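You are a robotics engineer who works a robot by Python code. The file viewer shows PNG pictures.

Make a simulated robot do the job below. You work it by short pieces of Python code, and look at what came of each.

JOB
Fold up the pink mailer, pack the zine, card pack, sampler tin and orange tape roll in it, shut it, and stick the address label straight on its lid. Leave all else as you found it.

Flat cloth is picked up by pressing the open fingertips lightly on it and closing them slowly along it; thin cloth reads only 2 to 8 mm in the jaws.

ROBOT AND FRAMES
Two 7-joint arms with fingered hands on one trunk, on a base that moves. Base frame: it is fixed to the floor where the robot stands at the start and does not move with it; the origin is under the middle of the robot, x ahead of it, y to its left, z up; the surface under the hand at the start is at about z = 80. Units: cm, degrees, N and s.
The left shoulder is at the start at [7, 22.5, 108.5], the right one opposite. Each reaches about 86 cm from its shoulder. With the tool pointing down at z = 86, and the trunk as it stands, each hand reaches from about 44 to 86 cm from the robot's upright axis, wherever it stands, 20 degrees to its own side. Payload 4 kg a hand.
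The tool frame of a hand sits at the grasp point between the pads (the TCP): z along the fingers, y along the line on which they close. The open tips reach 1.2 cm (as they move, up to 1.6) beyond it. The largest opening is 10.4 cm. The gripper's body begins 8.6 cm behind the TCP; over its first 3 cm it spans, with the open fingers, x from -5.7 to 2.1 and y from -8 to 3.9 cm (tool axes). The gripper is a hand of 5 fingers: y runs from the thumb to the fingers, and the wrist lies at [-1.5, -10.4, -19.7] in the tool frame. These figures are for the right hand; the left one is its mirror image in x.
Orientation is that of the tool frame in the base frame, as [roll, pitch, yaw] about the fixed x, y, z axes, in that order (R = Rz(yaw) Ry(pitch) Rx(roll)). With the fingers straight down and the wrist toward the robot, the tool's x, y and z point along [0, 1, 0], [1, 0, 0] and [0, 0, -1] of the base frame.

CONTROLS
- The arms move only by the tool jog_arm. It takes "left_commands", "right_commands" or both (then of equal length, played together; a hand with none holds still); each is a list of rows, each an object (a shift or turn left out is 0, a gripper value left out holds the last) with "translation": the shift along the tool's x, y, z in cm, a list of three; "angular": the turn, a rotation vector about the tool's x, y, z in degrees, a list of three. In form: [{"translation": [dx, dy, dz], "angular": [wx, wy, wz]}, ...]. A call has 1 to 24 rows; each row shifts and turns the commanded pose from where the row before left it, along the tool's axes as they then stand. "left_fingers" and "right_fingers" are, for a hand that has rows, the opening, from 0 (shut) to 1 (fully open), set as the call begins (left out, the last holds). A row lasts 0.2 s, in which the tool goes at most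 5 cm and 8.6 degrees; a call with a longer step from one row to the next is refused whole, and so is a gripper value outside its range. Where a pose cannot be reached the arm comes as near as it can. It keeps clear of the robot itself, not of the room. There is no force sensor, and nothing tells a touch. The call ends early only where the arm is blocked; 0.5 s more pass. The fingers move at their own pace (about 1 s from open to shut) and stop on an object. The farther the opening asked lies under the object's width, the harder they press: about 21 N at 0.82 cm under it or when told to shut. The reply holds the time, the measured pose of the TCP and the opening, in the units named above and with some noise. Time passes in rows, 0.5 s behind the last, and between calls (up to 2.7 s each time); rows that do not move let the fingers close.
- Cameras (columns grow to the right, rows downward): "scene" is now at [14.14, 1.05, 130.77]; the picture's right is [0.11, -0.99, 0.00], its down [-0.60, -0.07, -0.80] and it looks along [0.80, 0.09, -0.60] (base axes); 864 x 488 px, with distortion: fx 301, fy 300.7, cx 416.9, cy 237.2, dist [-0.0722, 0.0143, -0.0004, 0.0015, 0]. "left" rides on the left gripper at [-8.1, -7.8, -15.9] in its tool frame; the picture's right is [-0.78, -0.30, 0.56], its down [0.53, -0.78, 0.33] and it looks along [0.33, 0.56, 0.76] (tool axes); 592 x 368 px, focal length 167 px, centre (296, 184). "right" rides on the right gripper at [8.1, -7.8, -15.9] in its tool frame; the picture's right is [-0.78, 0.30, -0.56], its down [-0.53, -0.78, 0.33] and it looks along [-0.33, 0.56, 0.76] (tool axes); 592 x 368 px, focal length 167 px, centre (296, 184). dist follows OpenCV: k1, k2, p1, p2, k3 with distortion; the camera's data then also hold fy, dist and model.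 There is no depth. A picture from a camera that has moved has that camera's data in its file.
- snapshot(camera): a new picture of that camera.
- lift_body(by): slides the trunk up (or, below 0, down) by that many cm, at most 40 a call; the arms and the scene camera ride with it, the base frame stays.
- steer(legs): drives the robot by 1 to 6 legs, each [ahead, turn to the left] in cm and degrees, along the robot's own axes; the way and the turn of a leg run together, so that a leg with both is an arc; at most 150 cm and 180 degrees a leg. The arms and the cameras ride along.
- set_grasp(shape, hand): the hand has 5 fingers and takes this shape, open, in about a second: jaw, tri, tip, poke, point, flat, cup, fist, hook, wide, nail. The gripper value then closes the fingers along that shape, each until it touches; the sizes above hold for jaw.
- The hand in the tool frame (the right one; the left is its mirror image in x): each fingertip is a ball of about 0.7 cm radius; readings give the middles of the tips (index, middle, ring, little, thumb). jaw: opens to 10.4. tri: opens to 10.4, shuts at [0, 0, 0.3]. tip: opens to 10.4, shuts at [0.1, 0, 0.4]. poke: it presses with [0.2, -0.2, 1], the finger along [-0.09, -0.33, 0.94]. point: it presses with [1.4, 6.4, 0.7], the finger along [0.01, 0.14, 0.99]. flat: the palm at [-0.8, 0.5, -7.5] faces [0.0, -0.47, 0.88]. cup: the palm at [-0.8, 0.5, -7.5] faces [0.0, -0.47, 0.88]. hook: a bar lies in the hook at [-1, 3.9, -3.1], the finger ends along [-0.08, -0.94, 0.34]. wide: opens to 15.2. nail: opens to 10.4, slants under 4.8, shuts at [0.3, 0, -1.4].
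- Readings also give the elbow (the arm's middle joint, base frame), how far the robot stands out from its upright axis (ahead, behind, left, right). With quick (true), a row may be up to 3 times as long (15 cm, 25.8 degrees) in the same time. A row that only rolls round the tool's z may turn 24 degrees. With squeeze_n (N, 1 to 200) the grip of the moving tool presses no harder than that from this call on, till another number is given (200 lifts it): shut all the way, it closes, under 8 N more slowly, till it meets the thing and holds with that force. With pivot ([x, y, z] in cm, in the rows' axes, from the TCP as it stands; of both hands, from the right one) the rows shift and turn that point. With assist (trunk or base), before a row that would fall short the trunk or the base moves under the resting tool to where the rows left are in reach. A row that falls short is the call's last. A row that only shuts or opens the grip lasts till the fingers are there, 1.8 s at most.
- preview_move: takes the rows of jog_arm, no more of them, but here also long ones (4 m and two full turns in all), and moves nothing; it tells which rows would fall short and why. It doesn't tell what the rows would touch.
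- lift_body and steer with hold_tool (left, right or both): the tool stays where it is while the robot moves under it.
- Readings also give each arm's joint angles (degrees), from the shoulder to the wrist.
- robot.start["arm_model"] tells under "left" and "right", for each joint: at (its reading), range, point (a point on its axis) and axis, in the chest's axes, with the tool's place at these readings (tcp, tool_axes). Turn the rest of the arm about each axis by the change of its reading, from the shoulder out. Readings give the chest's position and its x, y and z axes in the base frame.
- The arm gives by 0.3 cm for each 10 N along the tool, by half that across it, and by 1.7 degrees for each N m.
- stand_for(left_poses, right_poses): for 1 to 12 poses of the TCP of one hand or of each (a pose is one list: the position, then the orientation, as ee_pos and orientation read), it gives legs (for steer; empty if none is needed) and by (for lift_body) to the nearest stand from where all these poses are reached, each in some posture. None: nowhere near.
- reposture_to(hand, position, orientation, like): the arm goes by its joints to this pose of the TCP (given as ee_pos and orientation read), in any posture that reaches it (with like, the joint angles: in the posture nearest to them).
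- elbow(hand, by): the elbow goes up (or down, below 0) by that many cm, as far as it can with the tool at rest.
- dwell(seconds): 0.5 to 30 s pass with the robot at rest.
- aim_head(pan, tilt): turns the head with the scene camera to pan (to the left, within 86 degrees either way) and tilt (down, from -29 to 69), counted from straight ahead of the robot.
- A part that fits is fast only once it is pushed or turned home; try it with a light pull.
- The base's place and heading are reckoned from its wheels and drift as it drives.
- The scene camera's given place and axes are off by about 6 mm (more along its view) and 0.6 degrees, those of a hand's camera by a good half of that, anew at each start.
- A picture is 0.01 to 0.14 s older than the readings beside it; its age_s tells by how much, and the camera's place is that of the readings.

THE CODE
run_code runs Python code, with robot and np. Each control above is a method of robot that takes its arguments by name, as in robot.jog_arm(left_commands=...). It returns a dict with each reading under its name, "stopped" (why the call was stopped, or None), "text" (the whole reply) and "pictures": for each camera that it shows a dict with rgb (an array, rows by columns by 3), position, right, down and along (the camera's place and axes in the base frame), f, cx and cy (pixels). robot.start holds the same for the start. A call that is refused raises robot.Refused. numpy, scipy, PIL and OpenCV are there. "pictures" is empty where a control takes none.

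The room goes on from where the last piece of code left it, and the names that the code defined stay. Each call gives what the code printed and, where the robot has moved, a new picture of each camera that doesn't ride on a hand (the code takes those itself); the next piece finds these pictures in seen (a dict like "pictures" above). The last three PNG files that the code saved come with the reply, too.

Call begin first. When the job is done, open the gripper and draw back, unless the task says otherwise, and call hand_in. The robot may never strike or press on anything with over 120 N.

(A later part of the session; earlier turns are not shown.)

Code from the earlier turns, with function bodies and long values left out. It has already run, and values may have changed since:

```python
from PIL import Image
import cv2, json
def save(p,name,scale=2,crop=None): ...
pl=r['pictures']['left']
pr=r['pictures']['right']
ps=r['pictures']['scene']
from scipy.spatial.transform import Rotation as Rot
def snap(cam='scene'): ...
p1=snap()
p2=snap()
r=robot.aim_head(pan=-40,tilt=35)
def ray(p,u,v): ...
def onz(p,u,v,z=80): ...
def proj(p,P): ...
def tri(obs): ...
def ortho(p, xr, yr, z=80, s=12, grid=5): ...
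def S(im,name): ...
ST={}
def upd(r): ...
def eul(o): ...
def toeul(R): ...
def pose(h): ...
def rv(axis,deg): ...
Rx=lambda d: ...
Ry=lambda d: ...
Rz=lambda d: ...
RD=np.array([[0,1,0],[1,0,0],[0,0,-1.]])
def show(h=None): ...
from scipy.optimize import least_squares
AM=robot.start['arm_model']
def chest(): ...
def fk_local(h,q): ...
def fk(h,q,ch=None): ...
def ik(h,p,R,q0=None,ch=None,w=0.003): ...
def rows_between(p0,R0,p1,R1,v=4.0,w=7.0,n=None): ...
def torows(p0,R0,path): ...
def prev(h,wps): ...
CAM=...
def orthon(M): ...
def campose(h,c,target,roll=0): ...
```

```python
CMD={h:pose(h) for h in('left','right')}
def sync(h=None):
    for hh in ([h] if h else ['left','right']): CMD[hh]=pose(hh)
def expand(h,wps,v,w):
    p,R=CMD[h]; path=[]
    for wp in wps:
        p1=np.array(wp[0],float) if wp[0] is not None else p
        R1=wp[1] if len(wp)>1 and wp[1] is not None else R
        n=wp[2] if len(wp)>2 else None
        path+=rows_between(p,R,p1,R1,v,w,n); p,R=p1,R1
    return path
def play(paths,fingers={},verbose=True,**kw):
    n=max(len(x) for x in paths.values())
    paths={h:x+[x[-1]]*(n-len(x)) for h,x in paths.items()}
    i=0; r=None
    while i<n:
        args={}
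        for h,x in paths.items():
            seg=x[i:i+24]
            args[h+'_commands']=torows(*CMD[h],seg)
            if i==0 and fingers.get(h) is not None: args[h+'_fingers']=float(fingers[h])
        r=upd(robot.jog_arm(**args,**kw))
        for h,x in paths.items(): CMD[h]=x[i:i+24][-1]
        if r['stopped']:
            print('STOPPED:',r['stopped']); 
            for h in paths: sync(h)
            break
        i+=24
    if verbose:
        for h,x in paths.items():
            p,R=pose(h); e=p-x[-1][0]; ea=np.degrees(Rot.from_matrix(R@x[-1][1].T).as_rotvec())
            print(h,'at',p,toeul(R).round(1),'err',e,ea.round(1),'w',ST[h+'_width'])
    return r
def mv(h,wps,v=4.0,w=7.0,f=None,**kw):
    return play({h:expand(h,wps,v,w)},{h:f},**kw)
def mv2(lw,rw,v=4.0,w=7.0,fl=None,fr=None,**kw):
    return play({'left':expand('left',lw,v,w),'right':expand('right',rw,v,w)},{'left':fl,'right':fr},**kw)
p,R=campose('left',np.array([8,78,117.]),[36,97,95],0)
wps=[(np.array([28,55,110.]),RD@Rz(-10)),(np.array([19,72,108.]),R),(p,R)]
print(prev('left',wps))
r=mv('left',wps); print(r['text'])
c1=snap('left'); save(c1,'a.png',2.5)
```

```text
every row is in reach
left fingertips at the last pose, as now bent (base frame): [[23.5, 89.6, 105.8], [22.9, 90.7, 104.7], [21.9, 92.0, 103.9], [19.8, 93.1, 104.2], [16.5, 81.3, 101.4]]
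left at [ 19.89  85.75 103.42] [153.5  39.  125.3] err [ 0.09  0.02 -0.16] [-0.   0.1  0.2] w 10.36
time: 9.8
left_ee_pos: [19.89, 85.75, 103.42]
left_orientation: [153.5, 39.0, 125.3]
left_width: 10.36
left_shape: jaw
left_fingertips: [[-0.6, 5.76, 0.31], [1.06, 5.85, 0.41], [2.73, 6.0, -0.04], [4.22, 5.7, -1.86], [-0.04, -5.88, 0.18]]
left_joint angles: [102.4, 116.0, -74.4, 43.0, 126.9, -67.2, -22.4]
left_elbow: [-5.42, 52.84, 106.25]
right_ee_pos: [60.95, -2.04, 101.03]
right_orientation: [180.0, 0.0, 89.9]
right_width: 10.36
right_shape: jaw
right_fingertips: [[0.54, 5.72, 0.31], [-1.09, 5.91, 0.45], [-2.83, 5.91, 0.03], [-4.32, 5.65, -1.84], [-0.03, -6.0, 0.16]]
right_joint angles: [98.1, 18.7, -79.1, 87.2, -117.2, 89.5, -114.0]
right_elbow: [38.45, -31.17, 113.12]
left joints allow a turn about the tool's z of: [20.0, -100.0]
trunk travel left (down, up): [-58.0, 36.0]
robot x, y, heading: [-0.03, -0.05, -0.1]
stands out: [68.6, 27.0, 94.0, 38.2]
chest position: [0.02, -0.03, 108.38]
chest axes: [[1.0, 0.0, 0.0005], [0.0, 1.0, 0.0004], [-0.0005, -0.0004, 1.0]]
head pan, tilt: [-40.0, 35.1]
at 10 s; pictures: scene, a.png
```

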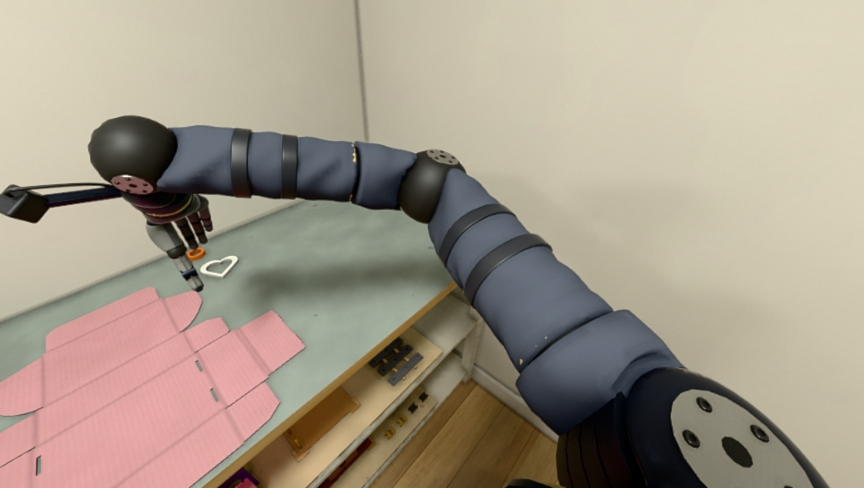

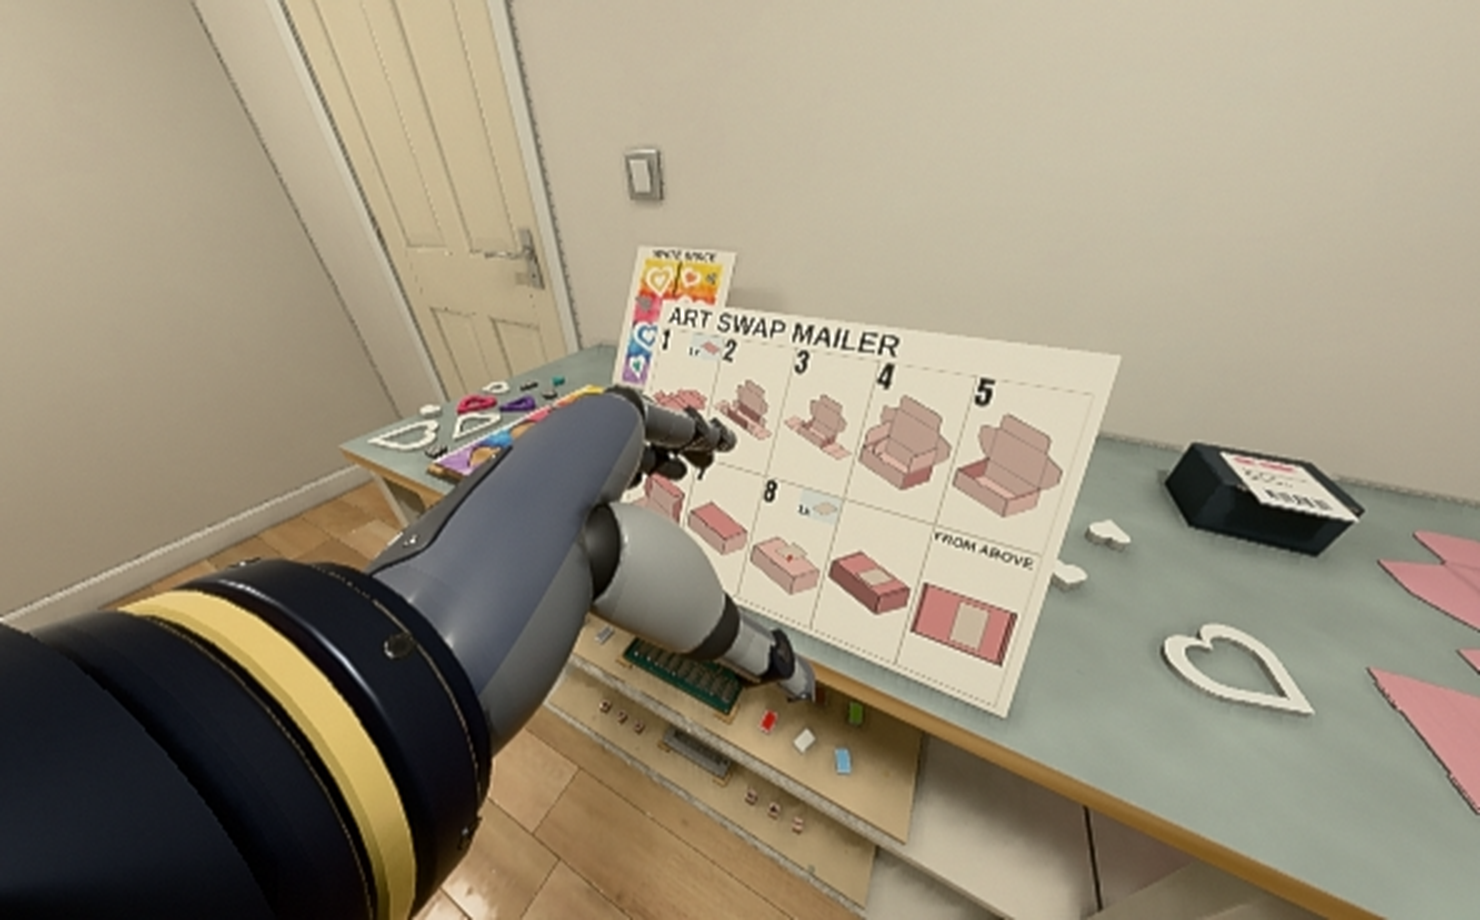

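```python
p,R=campose('left',np.array([17,80,112.]),[28,110,90],0)
print(p,toeul(R)); print(prev('left',[(p,R)]))
tips=np.array(ST['left_fingertips'])@R.T+p; print(tips)
upd(robot.aim_head(pan=62,tilt=28))
s2=snap(); save(s2,'b.png',4,(200,100,560,360))
```

```text
[21.95 92.83 98.21] [155.31  38.98 161.98]
every row is in reach
left fingertips at the last pose, as now bent (base frame): [[22.6, 98.2, 100.4], [21.4, 98.7, 99.3], [19.9, 99.1, 98.6], [17.5, 98.8, 98.9], [21.7, 87.2, 96.3]]
[[ 22.78  98.2  100.24]
 [ 21.63  98.7   99.15]
 [ 20.09  99.15  98.47]
 [ 17.76  98.82  98.72]
 [ 21.92  87.3   96.2 ]]
at 12 s; pictures: scene, b.png
```

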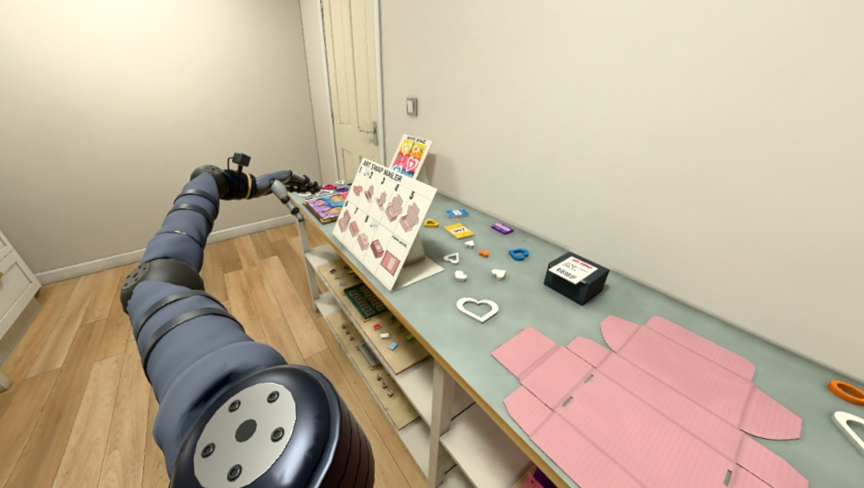

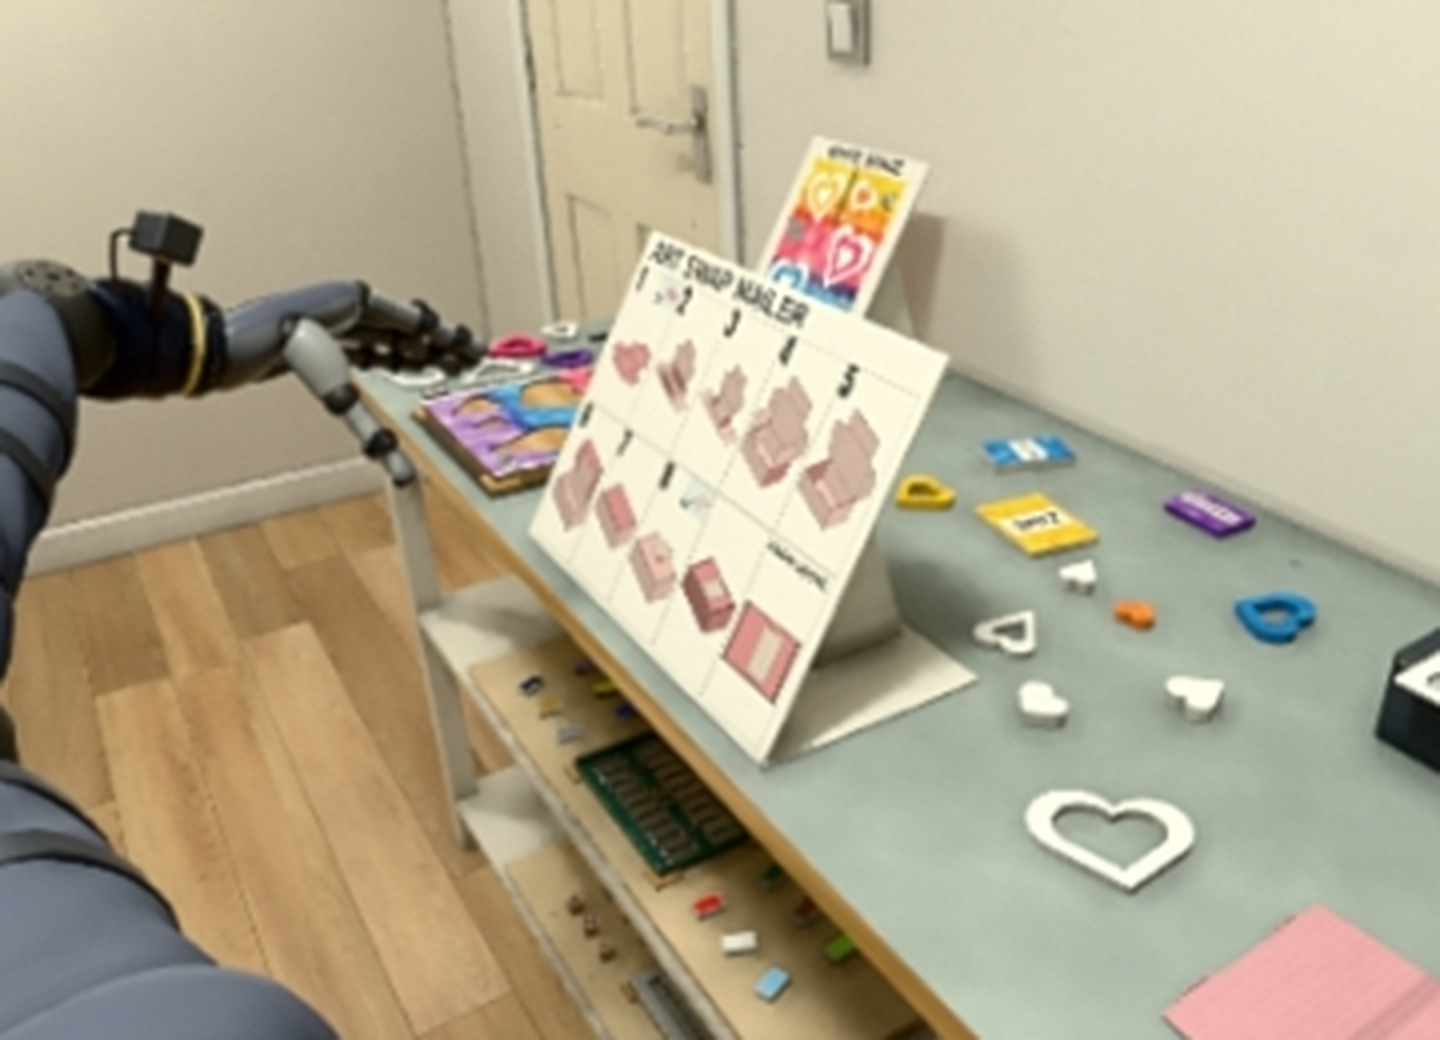

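```python
r=mv('left',[(p,R)])
c2=snap('left'); save(c2,'a.png',2.5)
```

```text
left at [21.91 92.86 98.05] [155.2  38.9 162.2] err [-0.04  0.03 -0.16] [0.1 0.  0.3] w 10.36
at 14 s; pictures: scene, a.png
```

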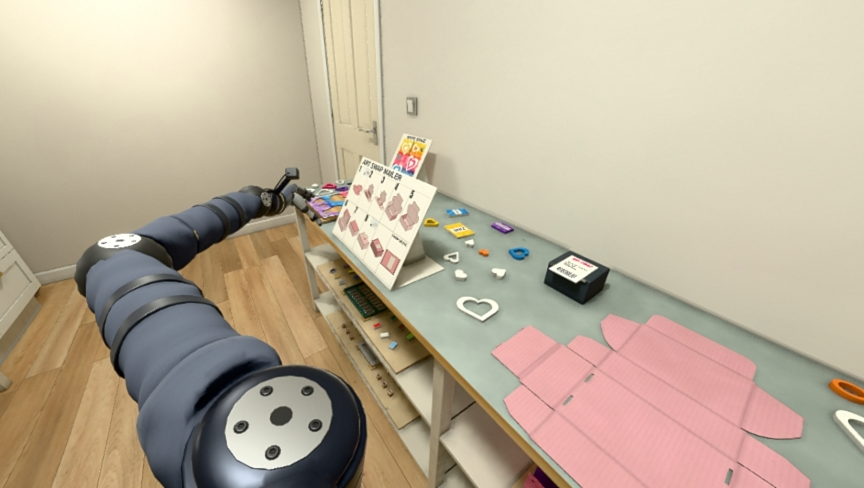

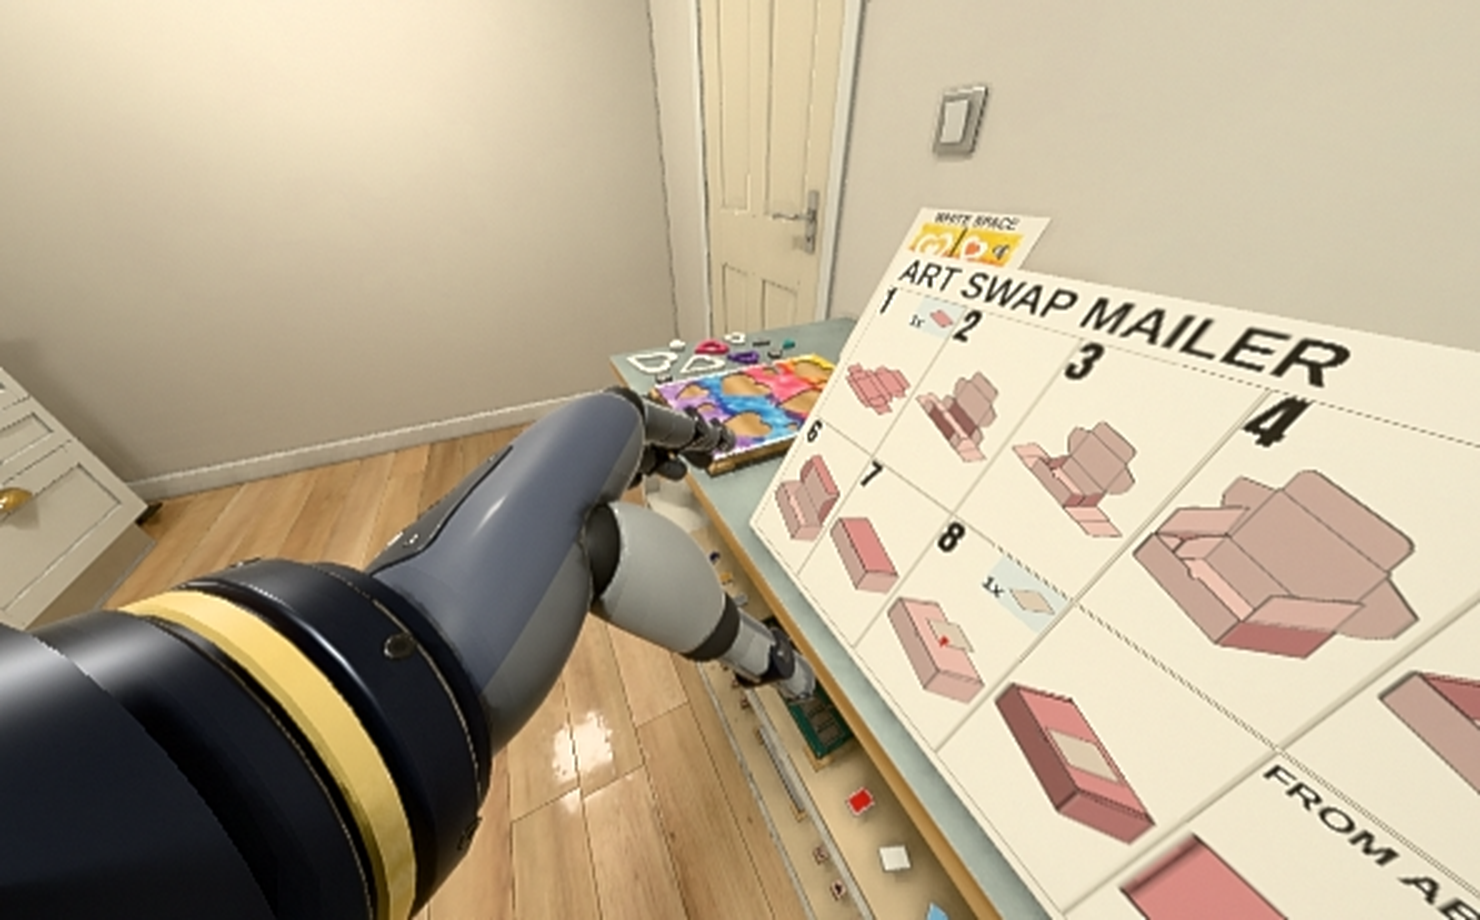

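```python
TL,r1=tri([(s2,200+653/4,100+231/4),(c1,664/2.5,300/2.5)])
TR,r2=tri([(s2,200+948/4,100+356/4),(c1,1120/2.5,355/2.5)])
BR,r3=tri([(s2,200+763/4,100+768/4),(c1,1006/2.5,717/2.5)])
BL,r4=tri([(s2,200+529/4,100+532/4),(c2,750/2.5,525/2.5)])
print(TL,TR,BR,BL,r1,r2,r3,r4)
def rect(p,O,U,V,w,h):
    a,b=np.meshgrid(np.linspace(-.05,1.05,w),np.linspace(-.05,1.05,h))
    P=O+a.reshape(-1,1)*U+b.reshape(-1,1)*V
    uv=proj(p,P).reshape(h,w,2).astype(np.float32)
    return cv2.remap(p['rgb'],uv[...,0],uv[...,1],cv2.INTER_LANCZOS4)
S(rect(c2,BL+TR-BR,BR-BL,BR-TR,1400,1000),'a.png')
S(rect(c1,BL+TR-BR,BR-BL,BR-TR,1400,1000),'b.png')
```

```text
[ 42.68 111.56 106.98] [ 48.9   71.68 106.6 ] [34.14 69.58 80.51] [ 28.3  109.36  81.94] [0.14 0.14] [0.05 0.05] [0.42 0.42] [0.52 0.52]
at 14 s; pictures: a.png, b.png
```

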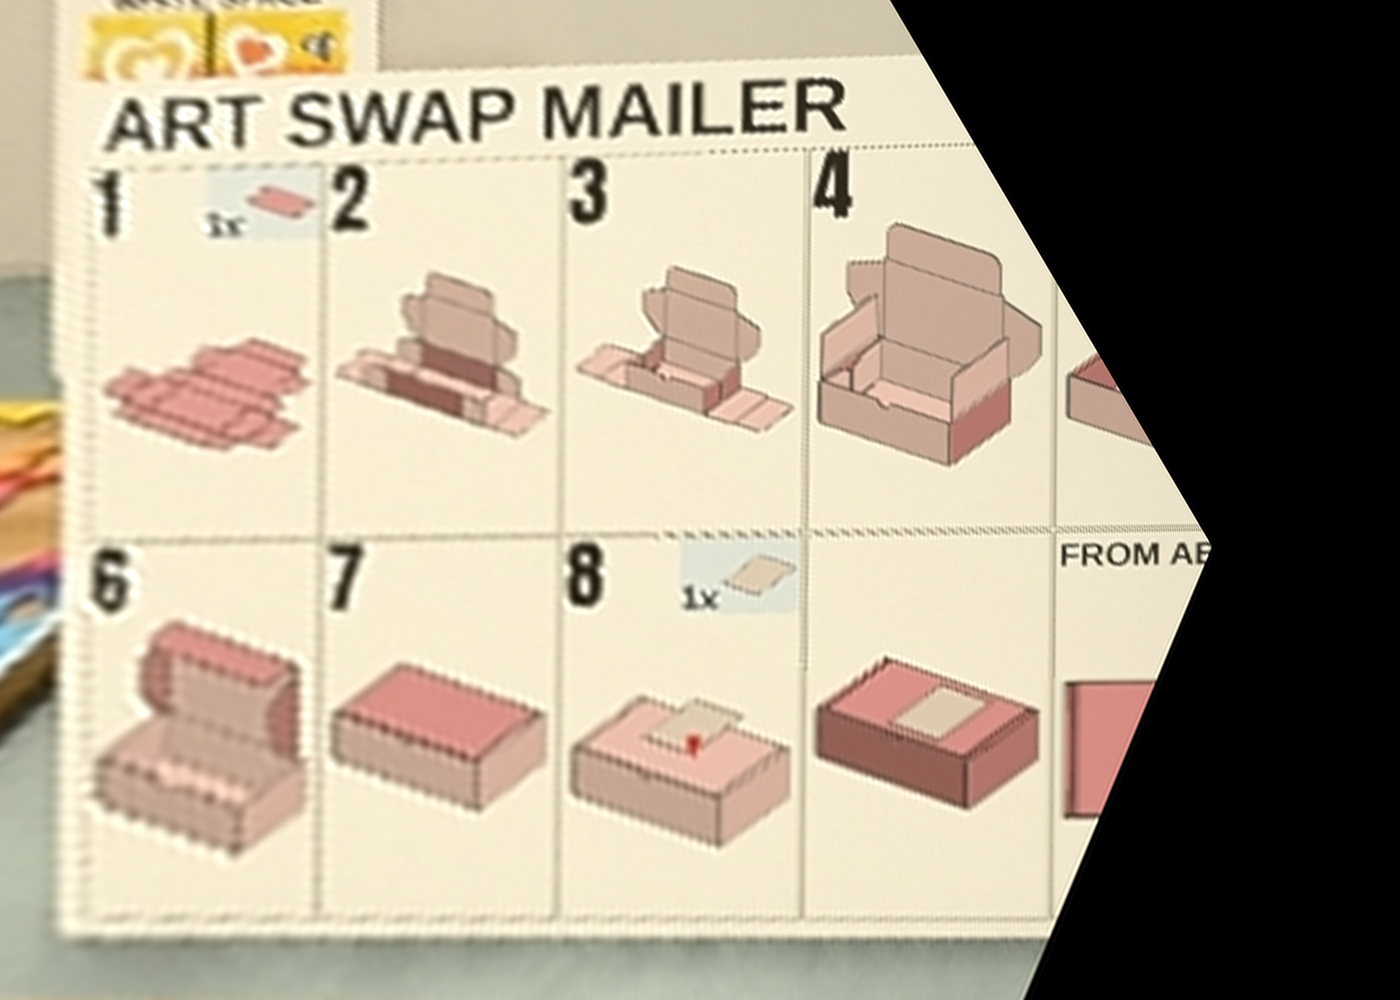

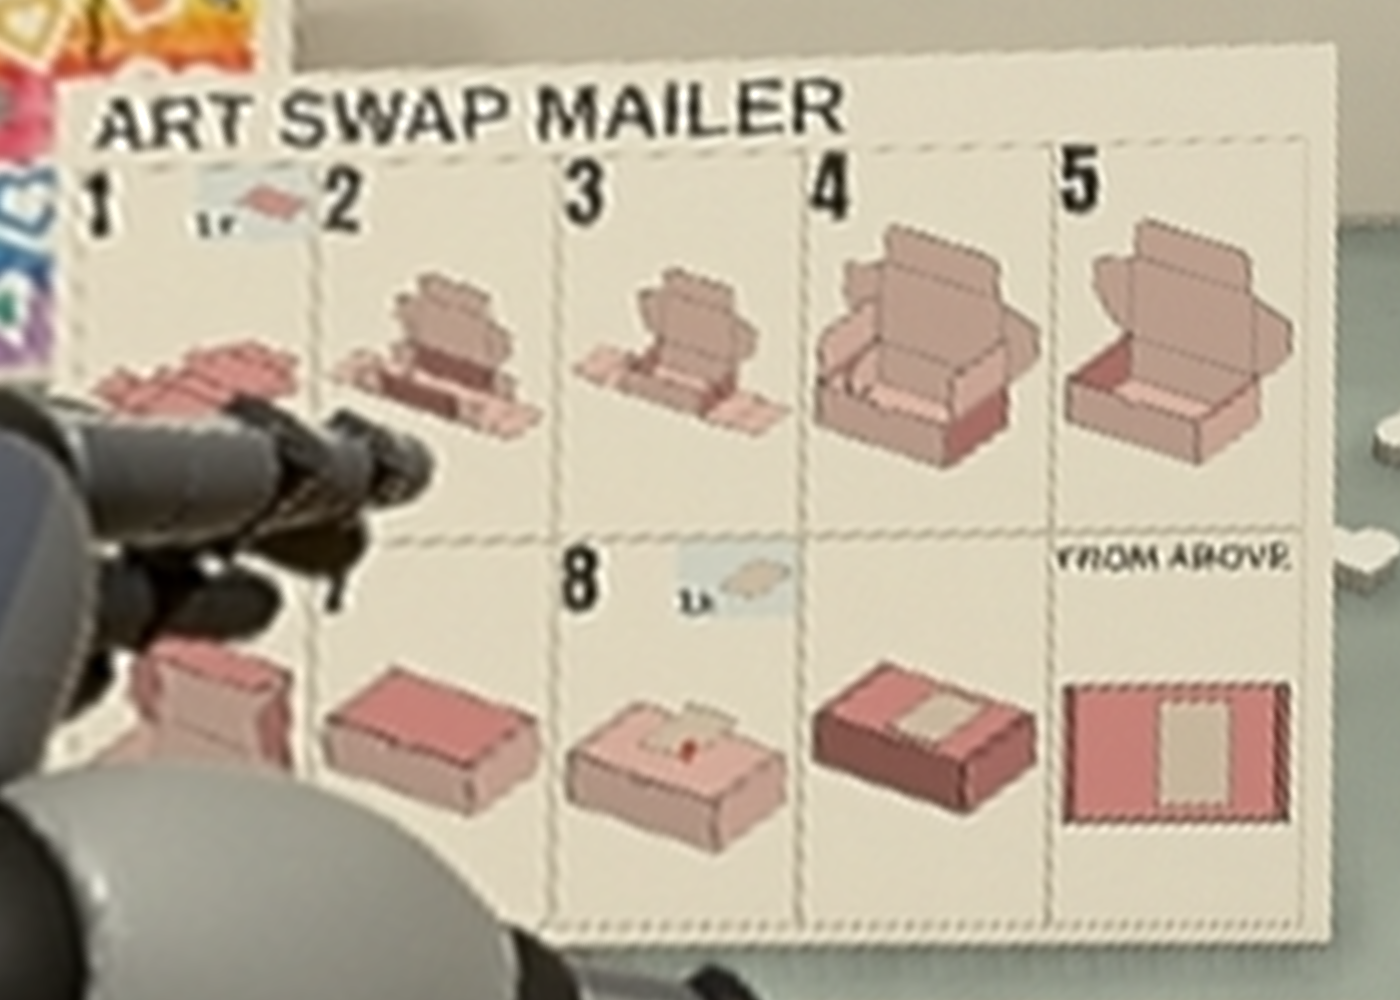

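```python
p,R=campose('left',np.array([8,78,117.]),[36,97,95],0)
r=mv('left',[(p,R),(np.array([19,70,108.]),R),(np.array([30,52,110.]),RD@Rz(-10)),(np.array([50,28,104.]),RD)])
r=mv('right',[(np.array([50,-28,104.]),RD)])
show()
upd(robot.aim_head(pan=0,tilt=48))
print(ST['stands out'])
```

```text
left at [ 49.97  27.96 103.91] [-179.8    0.    90.2] err [-0.03 -0.04 -0.09] [-0.   0.2  0.2] w 10.36
right at [ 49.96 -28.19 104.1 ] [180.   -0.1  89.9] err [-0.04 -0.19  0.1 ] [ 0.1 -0.  -0.1] w 10.38
left [ 50.03  27.86 104.08] [-179.8    0.    90.2] w 10.36 jaw q [-16.1 129.9  26.6 117.7  97.9 -51.1  51.8] elb [ 14.93  47.33 129.24]
right [ 49.96 -28.19 104.1 ] [180.   -0.1  89.9] w 10.38 jaw q [  97.3   66.3  -69.4  117.7 -103.3   89.2 -130.6] elb [ 21.65 -52.12 111.27]
[57.7, 27.0, 55.4, 59.3]
at 25 s; pictures: scene
```

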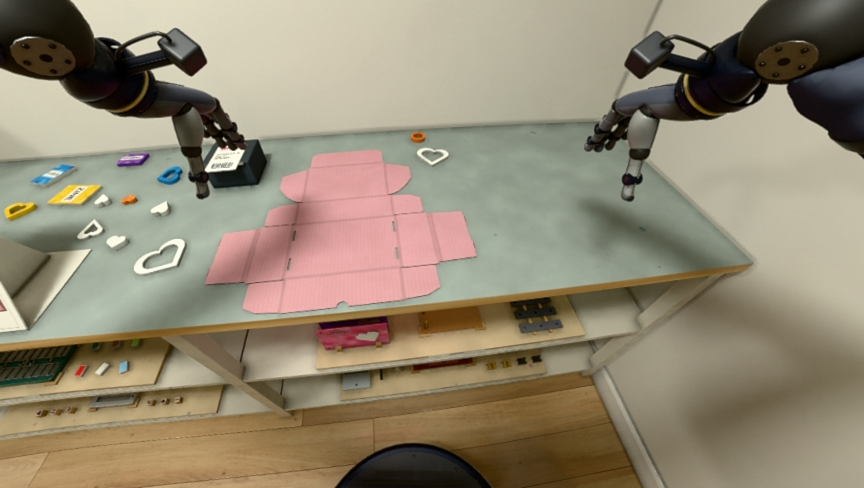

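```python
s=seen['scene']; print(onz(s,752,265),onz(s,650,118))
r=upd(robot.steer(legs=[[-15,0],[0,30],[15.5,0],[0,-22.8]])); sync()
print(r['text'])
s3=snap(); S(ortho(s3,(35,110),(-35,80),80,12),'a.png')
```

```text
[ 49.63 -72.77  80.  ] [117.28 -86.03  80.  ]
time: 30.2
left_ee_pos: [44.83, 41.59, 104.06]
left_orientation: [-179.9, 0.1, 97.2]
left_width: 10.36
left_shape: jaw
left_fingertips: [[-0.6, 5.76, 0.31], [1.06, 5.85, 0.41], [2.73, 6.0, -0.04], [4.22, 5.7, -1.86], [-0.04, -5.88, 0.18]]
left_joint angles: [-16.1, 129.9, 26.5, 117.7, 97.9, -51.1, 51.8]
left_elbow: [7.37, 56.64, 129.36]
right_ee_pos: [51.93, -14.18, 104.01]
right_orientation: [-179.9, 0.0, 97.2]
right_width: 10.38
right_shape: jaw
right_fingertips: [[0.54, 5.72, 0.31], [-1.09, 5.91, 0.45], [-2.83, 5.91, 0.03], [-4.32, 5.65, -1.84], [-0.03, -6.0, 0.16]]
right_joint angles: [97.3, 66.3, -69.3, 117.7, -103.3, 89.4, -130.7]
right_elbow: [26.47, -41.18, 111.56]
trunk travel left (down, up): [-58.3, 35.7]
robot x, y, heading: [-1.5, 7.8, 7.2]
stands out: [57.6, 27.0, 55.3, 59.3]
chest position: [-1.26, 7.7, 108.8]
chest axes: [[0.9923, 0.124, -0.0001], [-0.124, 0.9923, 0.0005], [0.0001, -0.0005, 1.0]]
head pan, tilt: [0.1, 48.0]
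at 30 s; pictures: scene, a.png
```

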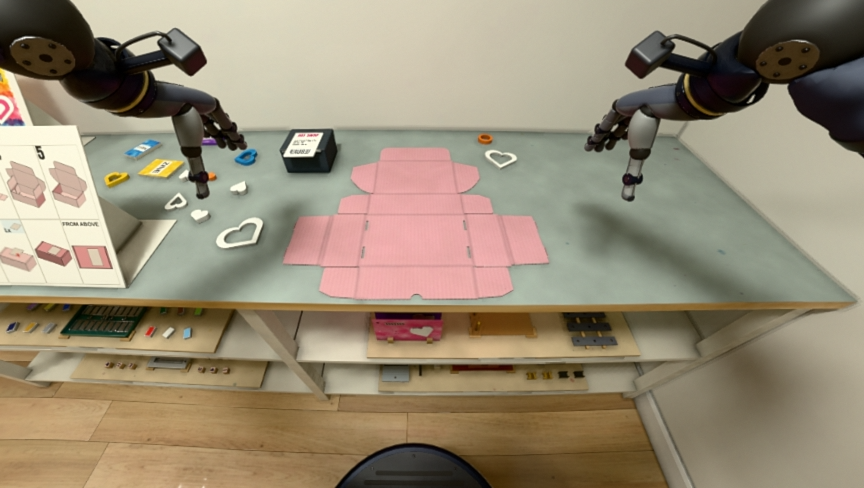

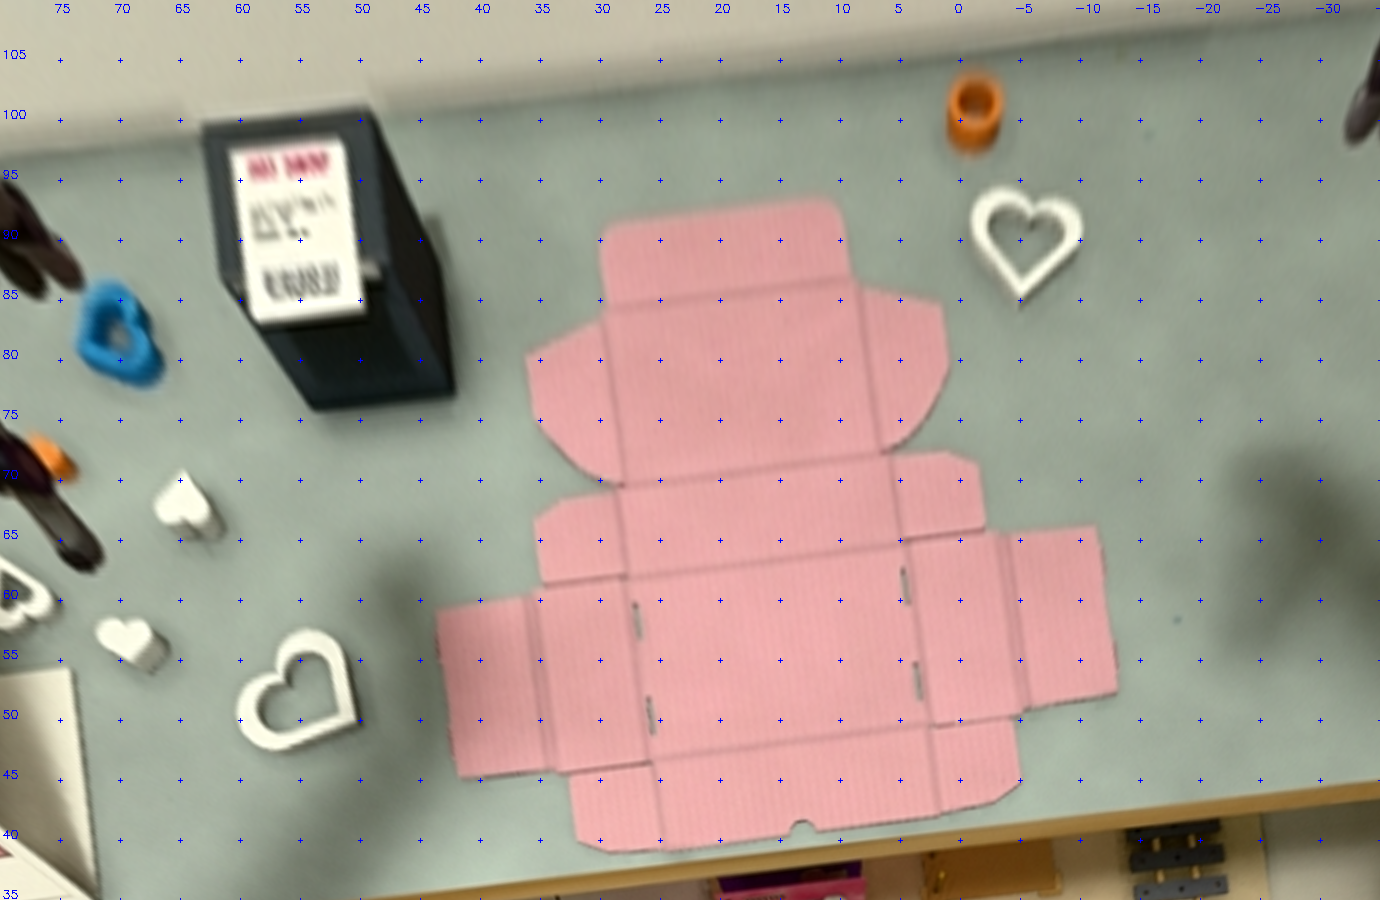

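```python
WF={'o':np.array([-1.5,7.8,0]),'R':Rz(7.2)}
def toW(p): return (np.array(p,float)-WF['o'])@WF['R']
def toB(p): return np.array(p,float)@WF['R'].T+WF['o']
def pose(h): return toW(ST[h+'_ee_pos']),WF['R'].T@eul(ST[h+'_orientation'])
def chest(): return toW(ST['chest position']),WF['R'].T@np.array(ST['chest axes'],float).T
def picW(p):
    p=dict(p); p['position']=toW(p['position'])
    for k in('right','down','along'): p[k]=np.array(p[k])@WF['R']
    return p
def snap(cam='scene'): return picW(robot.snapshot(camera=cam)['pictures'][cam])
def tips(h):
    p,R=pose(h); return np.array(ST[h+'_fingertips'])@R.T+p
def show(h=None):
    for hh in ([h] if h else ['left','right']):
        p,R=pose(hh)
        print(hh,p,toeul(R).round(1),'w',ST[hh+'_width'],ST[hh+'_shape'],'q',np.array(ST[hh+'_joint angles']),'elb',toW(ST[hh+'_elbow']))
    if ST.get('stopped'): print('STOPPED',ST['stopped'])
def repos(h,p,R,like=None):
    kw={} if like is None else {'like':[float(x) for x in like]}
    r=upd(robot.reposture_to(hand=h,position=[float(x) for x in toB(p)],orientation=[float(x) for x in toeul(WF['R']@R)],**kw)); sync(h); return r
def shape(h,s):
    r=upd(robot.set_grasp(shape=s,hand=h)); return r
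def grip(h,f,n=3,**kw):
    return play({h:[CMD[h]]*n},{h:f},**kw)
sync()
# right hand side-on in front of the head camera
upd(robot.aim_head(pan=0,tilt=30))
Rs=Rz(90)@RD
print(prev('right',[(np.array([48,-2,104.]),Rs)]))
r=mv('right',[(np.array([48,-2,104.]),Rs)])
ims=[];SH={}
for s in ['jaw','tip','nail','poke','point','flat','hook','fist']:
    shape('right',s); a=snap(); SH[s]=np.array(ST['right_fingertips']); print(s,ST['right_width'],SH[s].tolist())
    im=a['rgb'][130:370,330:570].copy(); im=cv2.resize(im,None,fx=1.8,fy=1.8,interpolation=cv2.INTER_CUBIC); cv2.putText(im,s,(5,20),0,.7,(255,0,0),2); ims.append(im)
S(np.vstack([np.hstack(ims[:4]),np.hstack(ims[4:])]),'a.png')
```

```text
right hand would fall short: row 1 (row 1: joint 7 at its end (1 is at the shoulder); short by 9.6 cm and 33.0 degrees; another posture of the arm reaches the last pose; with assist the robot looks for a place from which the rows are in reach)
right fingertips at the last pose, as now bent (base frame): [[45.1, 17.5, 103.7], [46.7, 17.8, 103.6], [48.4, 18.0, 104.0], [49.9, 18.0, 105.9], [47.1, 6.0, 103.8]]
right at [ 48.65 -11.31 104.  ] [180.    0.2 147.7] err [ 0.65 -9.31  0.  ] [ -0.1  -0.2 -32.3] w 10.38
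jaw 10.38 [[0.54, 5.72, 0.31], [-1.09, 5.91, 0.45], [-2.83, 5.91, 0.03], [-4.32, 5.65, -1.84], [-0.03, -6.0, 0.16]]
tip 10.17 [[-0.01, 5.65, 0.3], [-0.9, -0.31, -4.24], [-2.44, -0.78, -4.99], [-3.66, -0.88, -5.5], [-0.03, -6.0, 0.16]]
nail 10.17 [[-0.01, 5.65, 0.3], [-0.82, -0.39, -4.71], [-2.52, -0.65, -5.45], [-3.6, -0.81, -6.1], [-0.01, -5.97, 0.19]]
poke 0.0 [[0.14, 0.59, 0.47], [-0.91, -0.3, -4.09], [-2.56, -0.66, -5.14], [-3.9, -0.8, -5.46], [1.08, 0.07, -3.9]]
point 0.0 [[1.32, 5.98, 0.21], [-0.88, -0.89, -5.24], [-2.52, -1.1, -5.93], [-3.84, -1.11, -6.16], [1.86, 3.37, -2.68]]
flat 0.0 [[1.19, 9.55, -2.3], [-1.1, 9.8, -1.18], [-3.12, 9.23, -1.83], [-5.51, 6.77, -2.9], [4.24, 5.44, -4.75]]
hook 4.02 [[0.78, 3.38, -1.54], [-1.05, 4.05, -0.87], [-2.91, 3.56, -1.42], [-4.79, 2.53, -3.0], [4.85, 5.01, -4.25]]
fist 0.0 [[0.52, -0.65, -5.33], [-0.95, -0.83, -5.24], [-2.48, -0.88, -5.97], [-3.88, -1.13, -6.15], [2.15, 2.15, -2.02]]
at 43 s; pictures: scene, a.png
```

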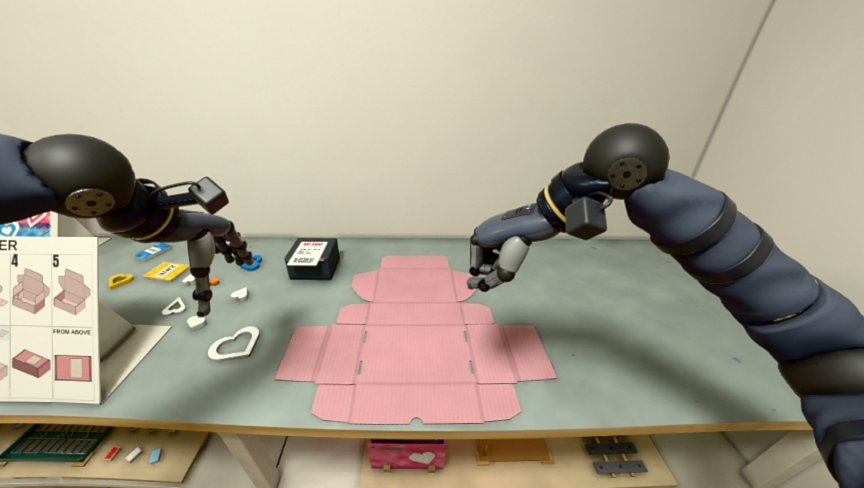

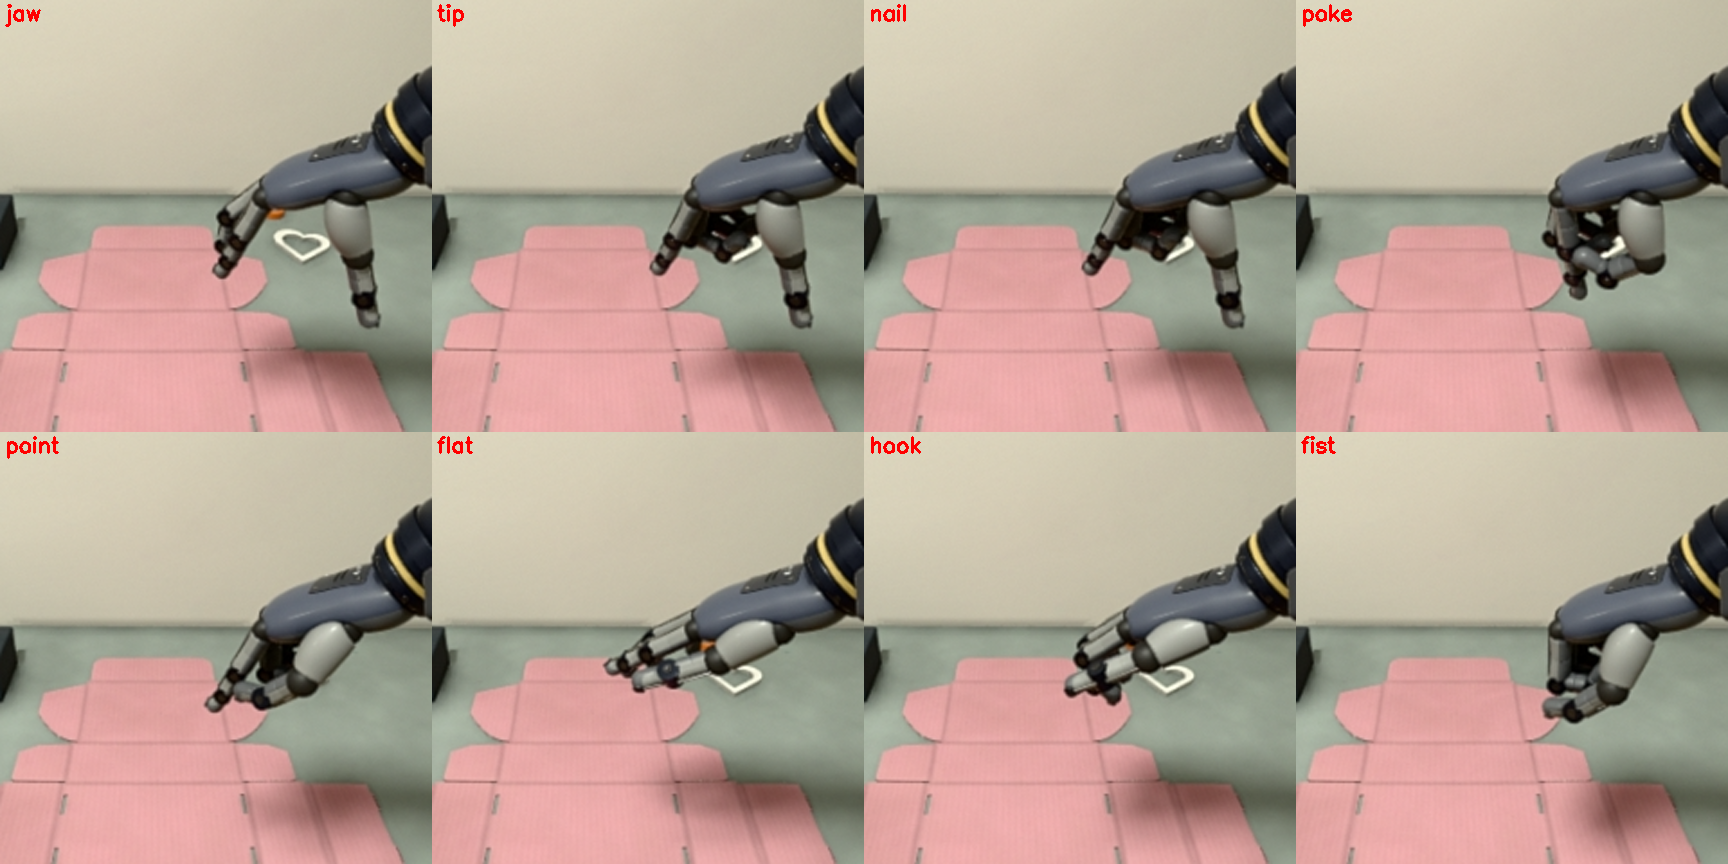

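```python
print(r['text'][:600])
sync()
shape('right','point'); shape('left','point')
q,e=ik('right',np.array([50,-28,104.]),RD,q0=[30,87,0,116,85,-86,26]); print(q,e)
q2,e=ik('left',np.array([50,28,104.]),RD,q0=[30,87,0,116,85,-86,26]); print(q2,e)
r=mv('right',[(np.array([52,-24,110.]),RD)])
r=repos('right',np.array([50,-28,108.]),RD,q); show()
r=repos('left',np.array([50,28,108.]),RD,q2); show()
```

```text
time: 33.7
left_ee_pos: [44.8, 41.46, 104.11]
left_orientation: [-179.9, 0.1, 97.2]
left_width: 10.36
left_shape: jaw
left_fingertips: [[-0.6, 5.76, 0.31], [1.06, 5.85, 0.41], [2.73, 6.0, -0.04], [4.22, 5.7, -1.86], [-0.04, -5.88, 0.18]]
left_joint angles: [-16.1, 129.8, 26.6, 117.7, 97.9, -51.1, 51.8]
left_elbow: [7.38, 56.44, 129.39]
right_ee_pos: [48.18, 2.68, 104.0]
right_orientation: [-180.0, 0.2, 154.9]
right_width: 10.38
right_shape: jaw
right_fingertips: [[0.54, 5.72, 0.31], [-1.09, 5.91, 0.45], [-2.83, 5.91, 0.03], [-4.32, 5.65, -1.84], [-0.03, -6.0, 0.16]]
right_joint angles: [81.9, 
[  66.22   51.46  -28.14  118.33   62.86 -110.69   42.27] 0.002574573029715656
[  65.88   52.09  -27.71  118.3    63.13 -110.42   41.92] 0.0025692547072162014
right at [ 52.09 -24.06 109.88] [-180.    -0.3   90.2] err [ 0.09 -0.06 -0.12] [0.3 0.  0.2] w 0.01
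left [ 50.13  27.8  103.94] [-179.9    0.1   90. ] w 0.01 point q [-16.4 129.8  26.2 118.1  97.2 -50.6  52.4] elb [ 15.38  47.14 129.38]
right [ 49.97 -27.92 108.06] [179.9  -0.2  90.2] w 0.01 point q [ 91.3  61.2 -55.1 114.6  76.3 -98.8  47.2] elb [ 24.66 -50.59 110.75]
left [ 50.08  28.11 107.95] [-179.9    0.1   90.1] w 0.01 point q [  82.8   60.4  -47.6  116.2   72.7 -100.8   46.5] elb [ 24.8   50.36 109.83]
right [ 49.94 -27.93 108.06] [179.8  -0.3  90.3] w 0.01 point q [ 85.   61.1 -50.6 116.5  73.6 -98.9  47.2] elb [ 24.66 -50.59 110.75]
at 59 s; pictures: scene
```

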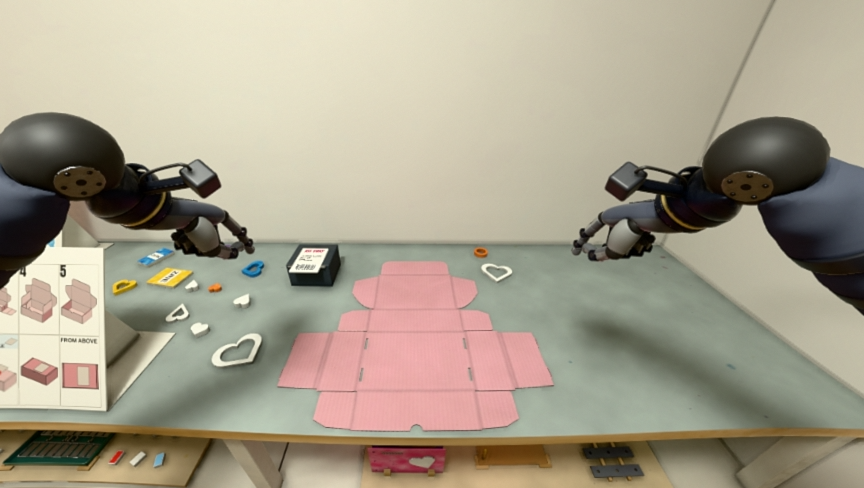

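```python
print(r['text'][-700:])
MIR=np.diag([1,-1,1.])
def mir(p,R): return np.array(p,float)*[1,-1,1],MIR@R@np.diag([-1,1,1.])
def fell(r): return 'short' in r['text']
views=[(np.array([62,-10,96.]),RD),(np.array([72,-14,94.]),Rz(-25)@RD),(np.array([60,-6,92.]),Rz(50)@RD),(np.array([58,-20,96.]),Rz(80)@Ry(-10)@RD),(np.array([66,-12,100.]),Rz(10)@Ry(25)@RD),(np.array([56,-14,92.]),Rz(10)@Ry(-25)@RD)]
CAL=[]
for h in('right','left'):
    for p,R in views:
        if h=='left': p,R=mir(p,R)
        r=mv(h,[(p,R)])
        if fell(r): print('short',r['text'][-400:]); sync(h)
        upd(robot.dwell(seconds=0.5))
        CAL.append((h,snap(h),pose(h),snap('scene'),tips(h)))
    p,R=np.array([50,-28,104.]),RD
    if h=='left': p,R=mir(p,R)
    mv(h,[(p,R)])
S(np.vstack([np.hstack([c[1]['rgb'] for c in CAL[i:i+3]]) for i in (0,3,6,9)]),'a.png')
S(ortho(CAL[0][1],(38,98),(-32,32),80,20),'b.png')
```

```text
[82.8, 60.4, -47.6, 116.2, 72.7, -100.8, 46.5]
left_elbow: [16.79, 60.87, 109.83]
right_ee_pos: [51.55, -13.65, 108.06]
right_orientation: [179.8, -0.3, 97.5]
right_width: 0.01
right_shape: point
right_fingertips: [[1.41, 6.36, -0.02], [-1.05, -0.7, -5.73], [-2.5, -0.91, -6.27], [-3.64, -1.02, -6.69], [1.78, 2.95, -2.7]]
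right_joint angles: [85.0, 61.1, -50.6, 116.5, 73.6, -98.9, 47.2]
right_elbow: [29.31, -39.3, 110.75]
trunk travel left (down, up): [-58.7, 35.3]
robot x, y, heading: [-1.5, 7.8, 7.2]
stands out: [57.1, 27.0, 58.4, 58.5]
chest position: [-1.41, 7.72, 111.0]
chest axes: [[0.9923, 0.1243, 0.0002], [-0.1243, 0.9923, -0.0002], [-0.0002, 0.0001, 1.0]]
head pan, tilt: [0.1, 29.9]
right at [ 62.15 -10.1   95.56] [179.9   0.2  89.7] err [ 0.15 -0.1  -0.44] [-0.2 -0.1 -0.3] w 0.01
right at [ 72.14 -14.22  93.87] [-180.     0.5   65.1] err [ 0.14 -0.22 -0.13] [-0.5  0.2  0.1] w 0.01
right at [60.15 -6.19 91.84] [-179.9    0.4  139.7] err [ 0.15 -0.19 -0.16] [-0.3 -0.2 -0.3] w 0.01
right at [ 57.92 -20.08  96.01] [170.    0.1 169.9] err [-0.08 -0.08  0.01] [-0.  -0.1 -0.1] w 0.01
right at [ 66.07 -12.16  99.78] [-154.8   -0.    99.7] err [ 0.07 -0.16 -0.22] [-0.   0.2 -0.3] w 0.01
right at [ 56.03 -14.22  91.87] [154.9   0.2  99.8] err [ 0.03 -0.22 -0.13] [-0.2 -0.1 -0.2] w 0.01
right at [ 50.02 -28.1  103.88] [-179.9   -0.1   89.9] err [ 0.02 -0.1  -0.12] [ 0.1  0.1 -0.1] w 0.01
left at [61.8   9.91 96.08] [180.   -0.1  90.2] err [-0.2  -0.09  0.08] [0.1 0.  0.2] w 0.01
left at [72.03 13.87 94.18] [-179.9   -0.3  114.9] err [ 0.03 -0.13  0.18] [ 0.2  0.2 -0.1] w 0.01
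left at [59.96  5.76 92.03] [-179.9   -0.1   39.7] err [-0.04 -0.24  0.03] [ 0.1 -0.  -0.3] w 0.01
left at [57.87 19.83 95.97] [169.6  -0.3  10.1] err [-0.13 -0.17 -0.03] [-0.3 -0.4  0.1] w 0.01
left at [ 65.75  11.68 100.18] [-155.4    0.    79.9] err [-0.25 -0.32  0.18] [-0.1 -0.4 -0.1] w 0.01
left at [55.87 13.83 91.89] [155.    0.2  79.9] err [-0.13 -0.17 -0.11] [-0.2  0.  -0.1] w 0.01
left at [ 49.86  27.86 104.08] [179.9  -0.2  89.8] err [-0.14 -0.14  0.08] [ 0.2 -0.1 -0.2] w 0.01
at 93 s; pictures: scene, a.png, b.png
```

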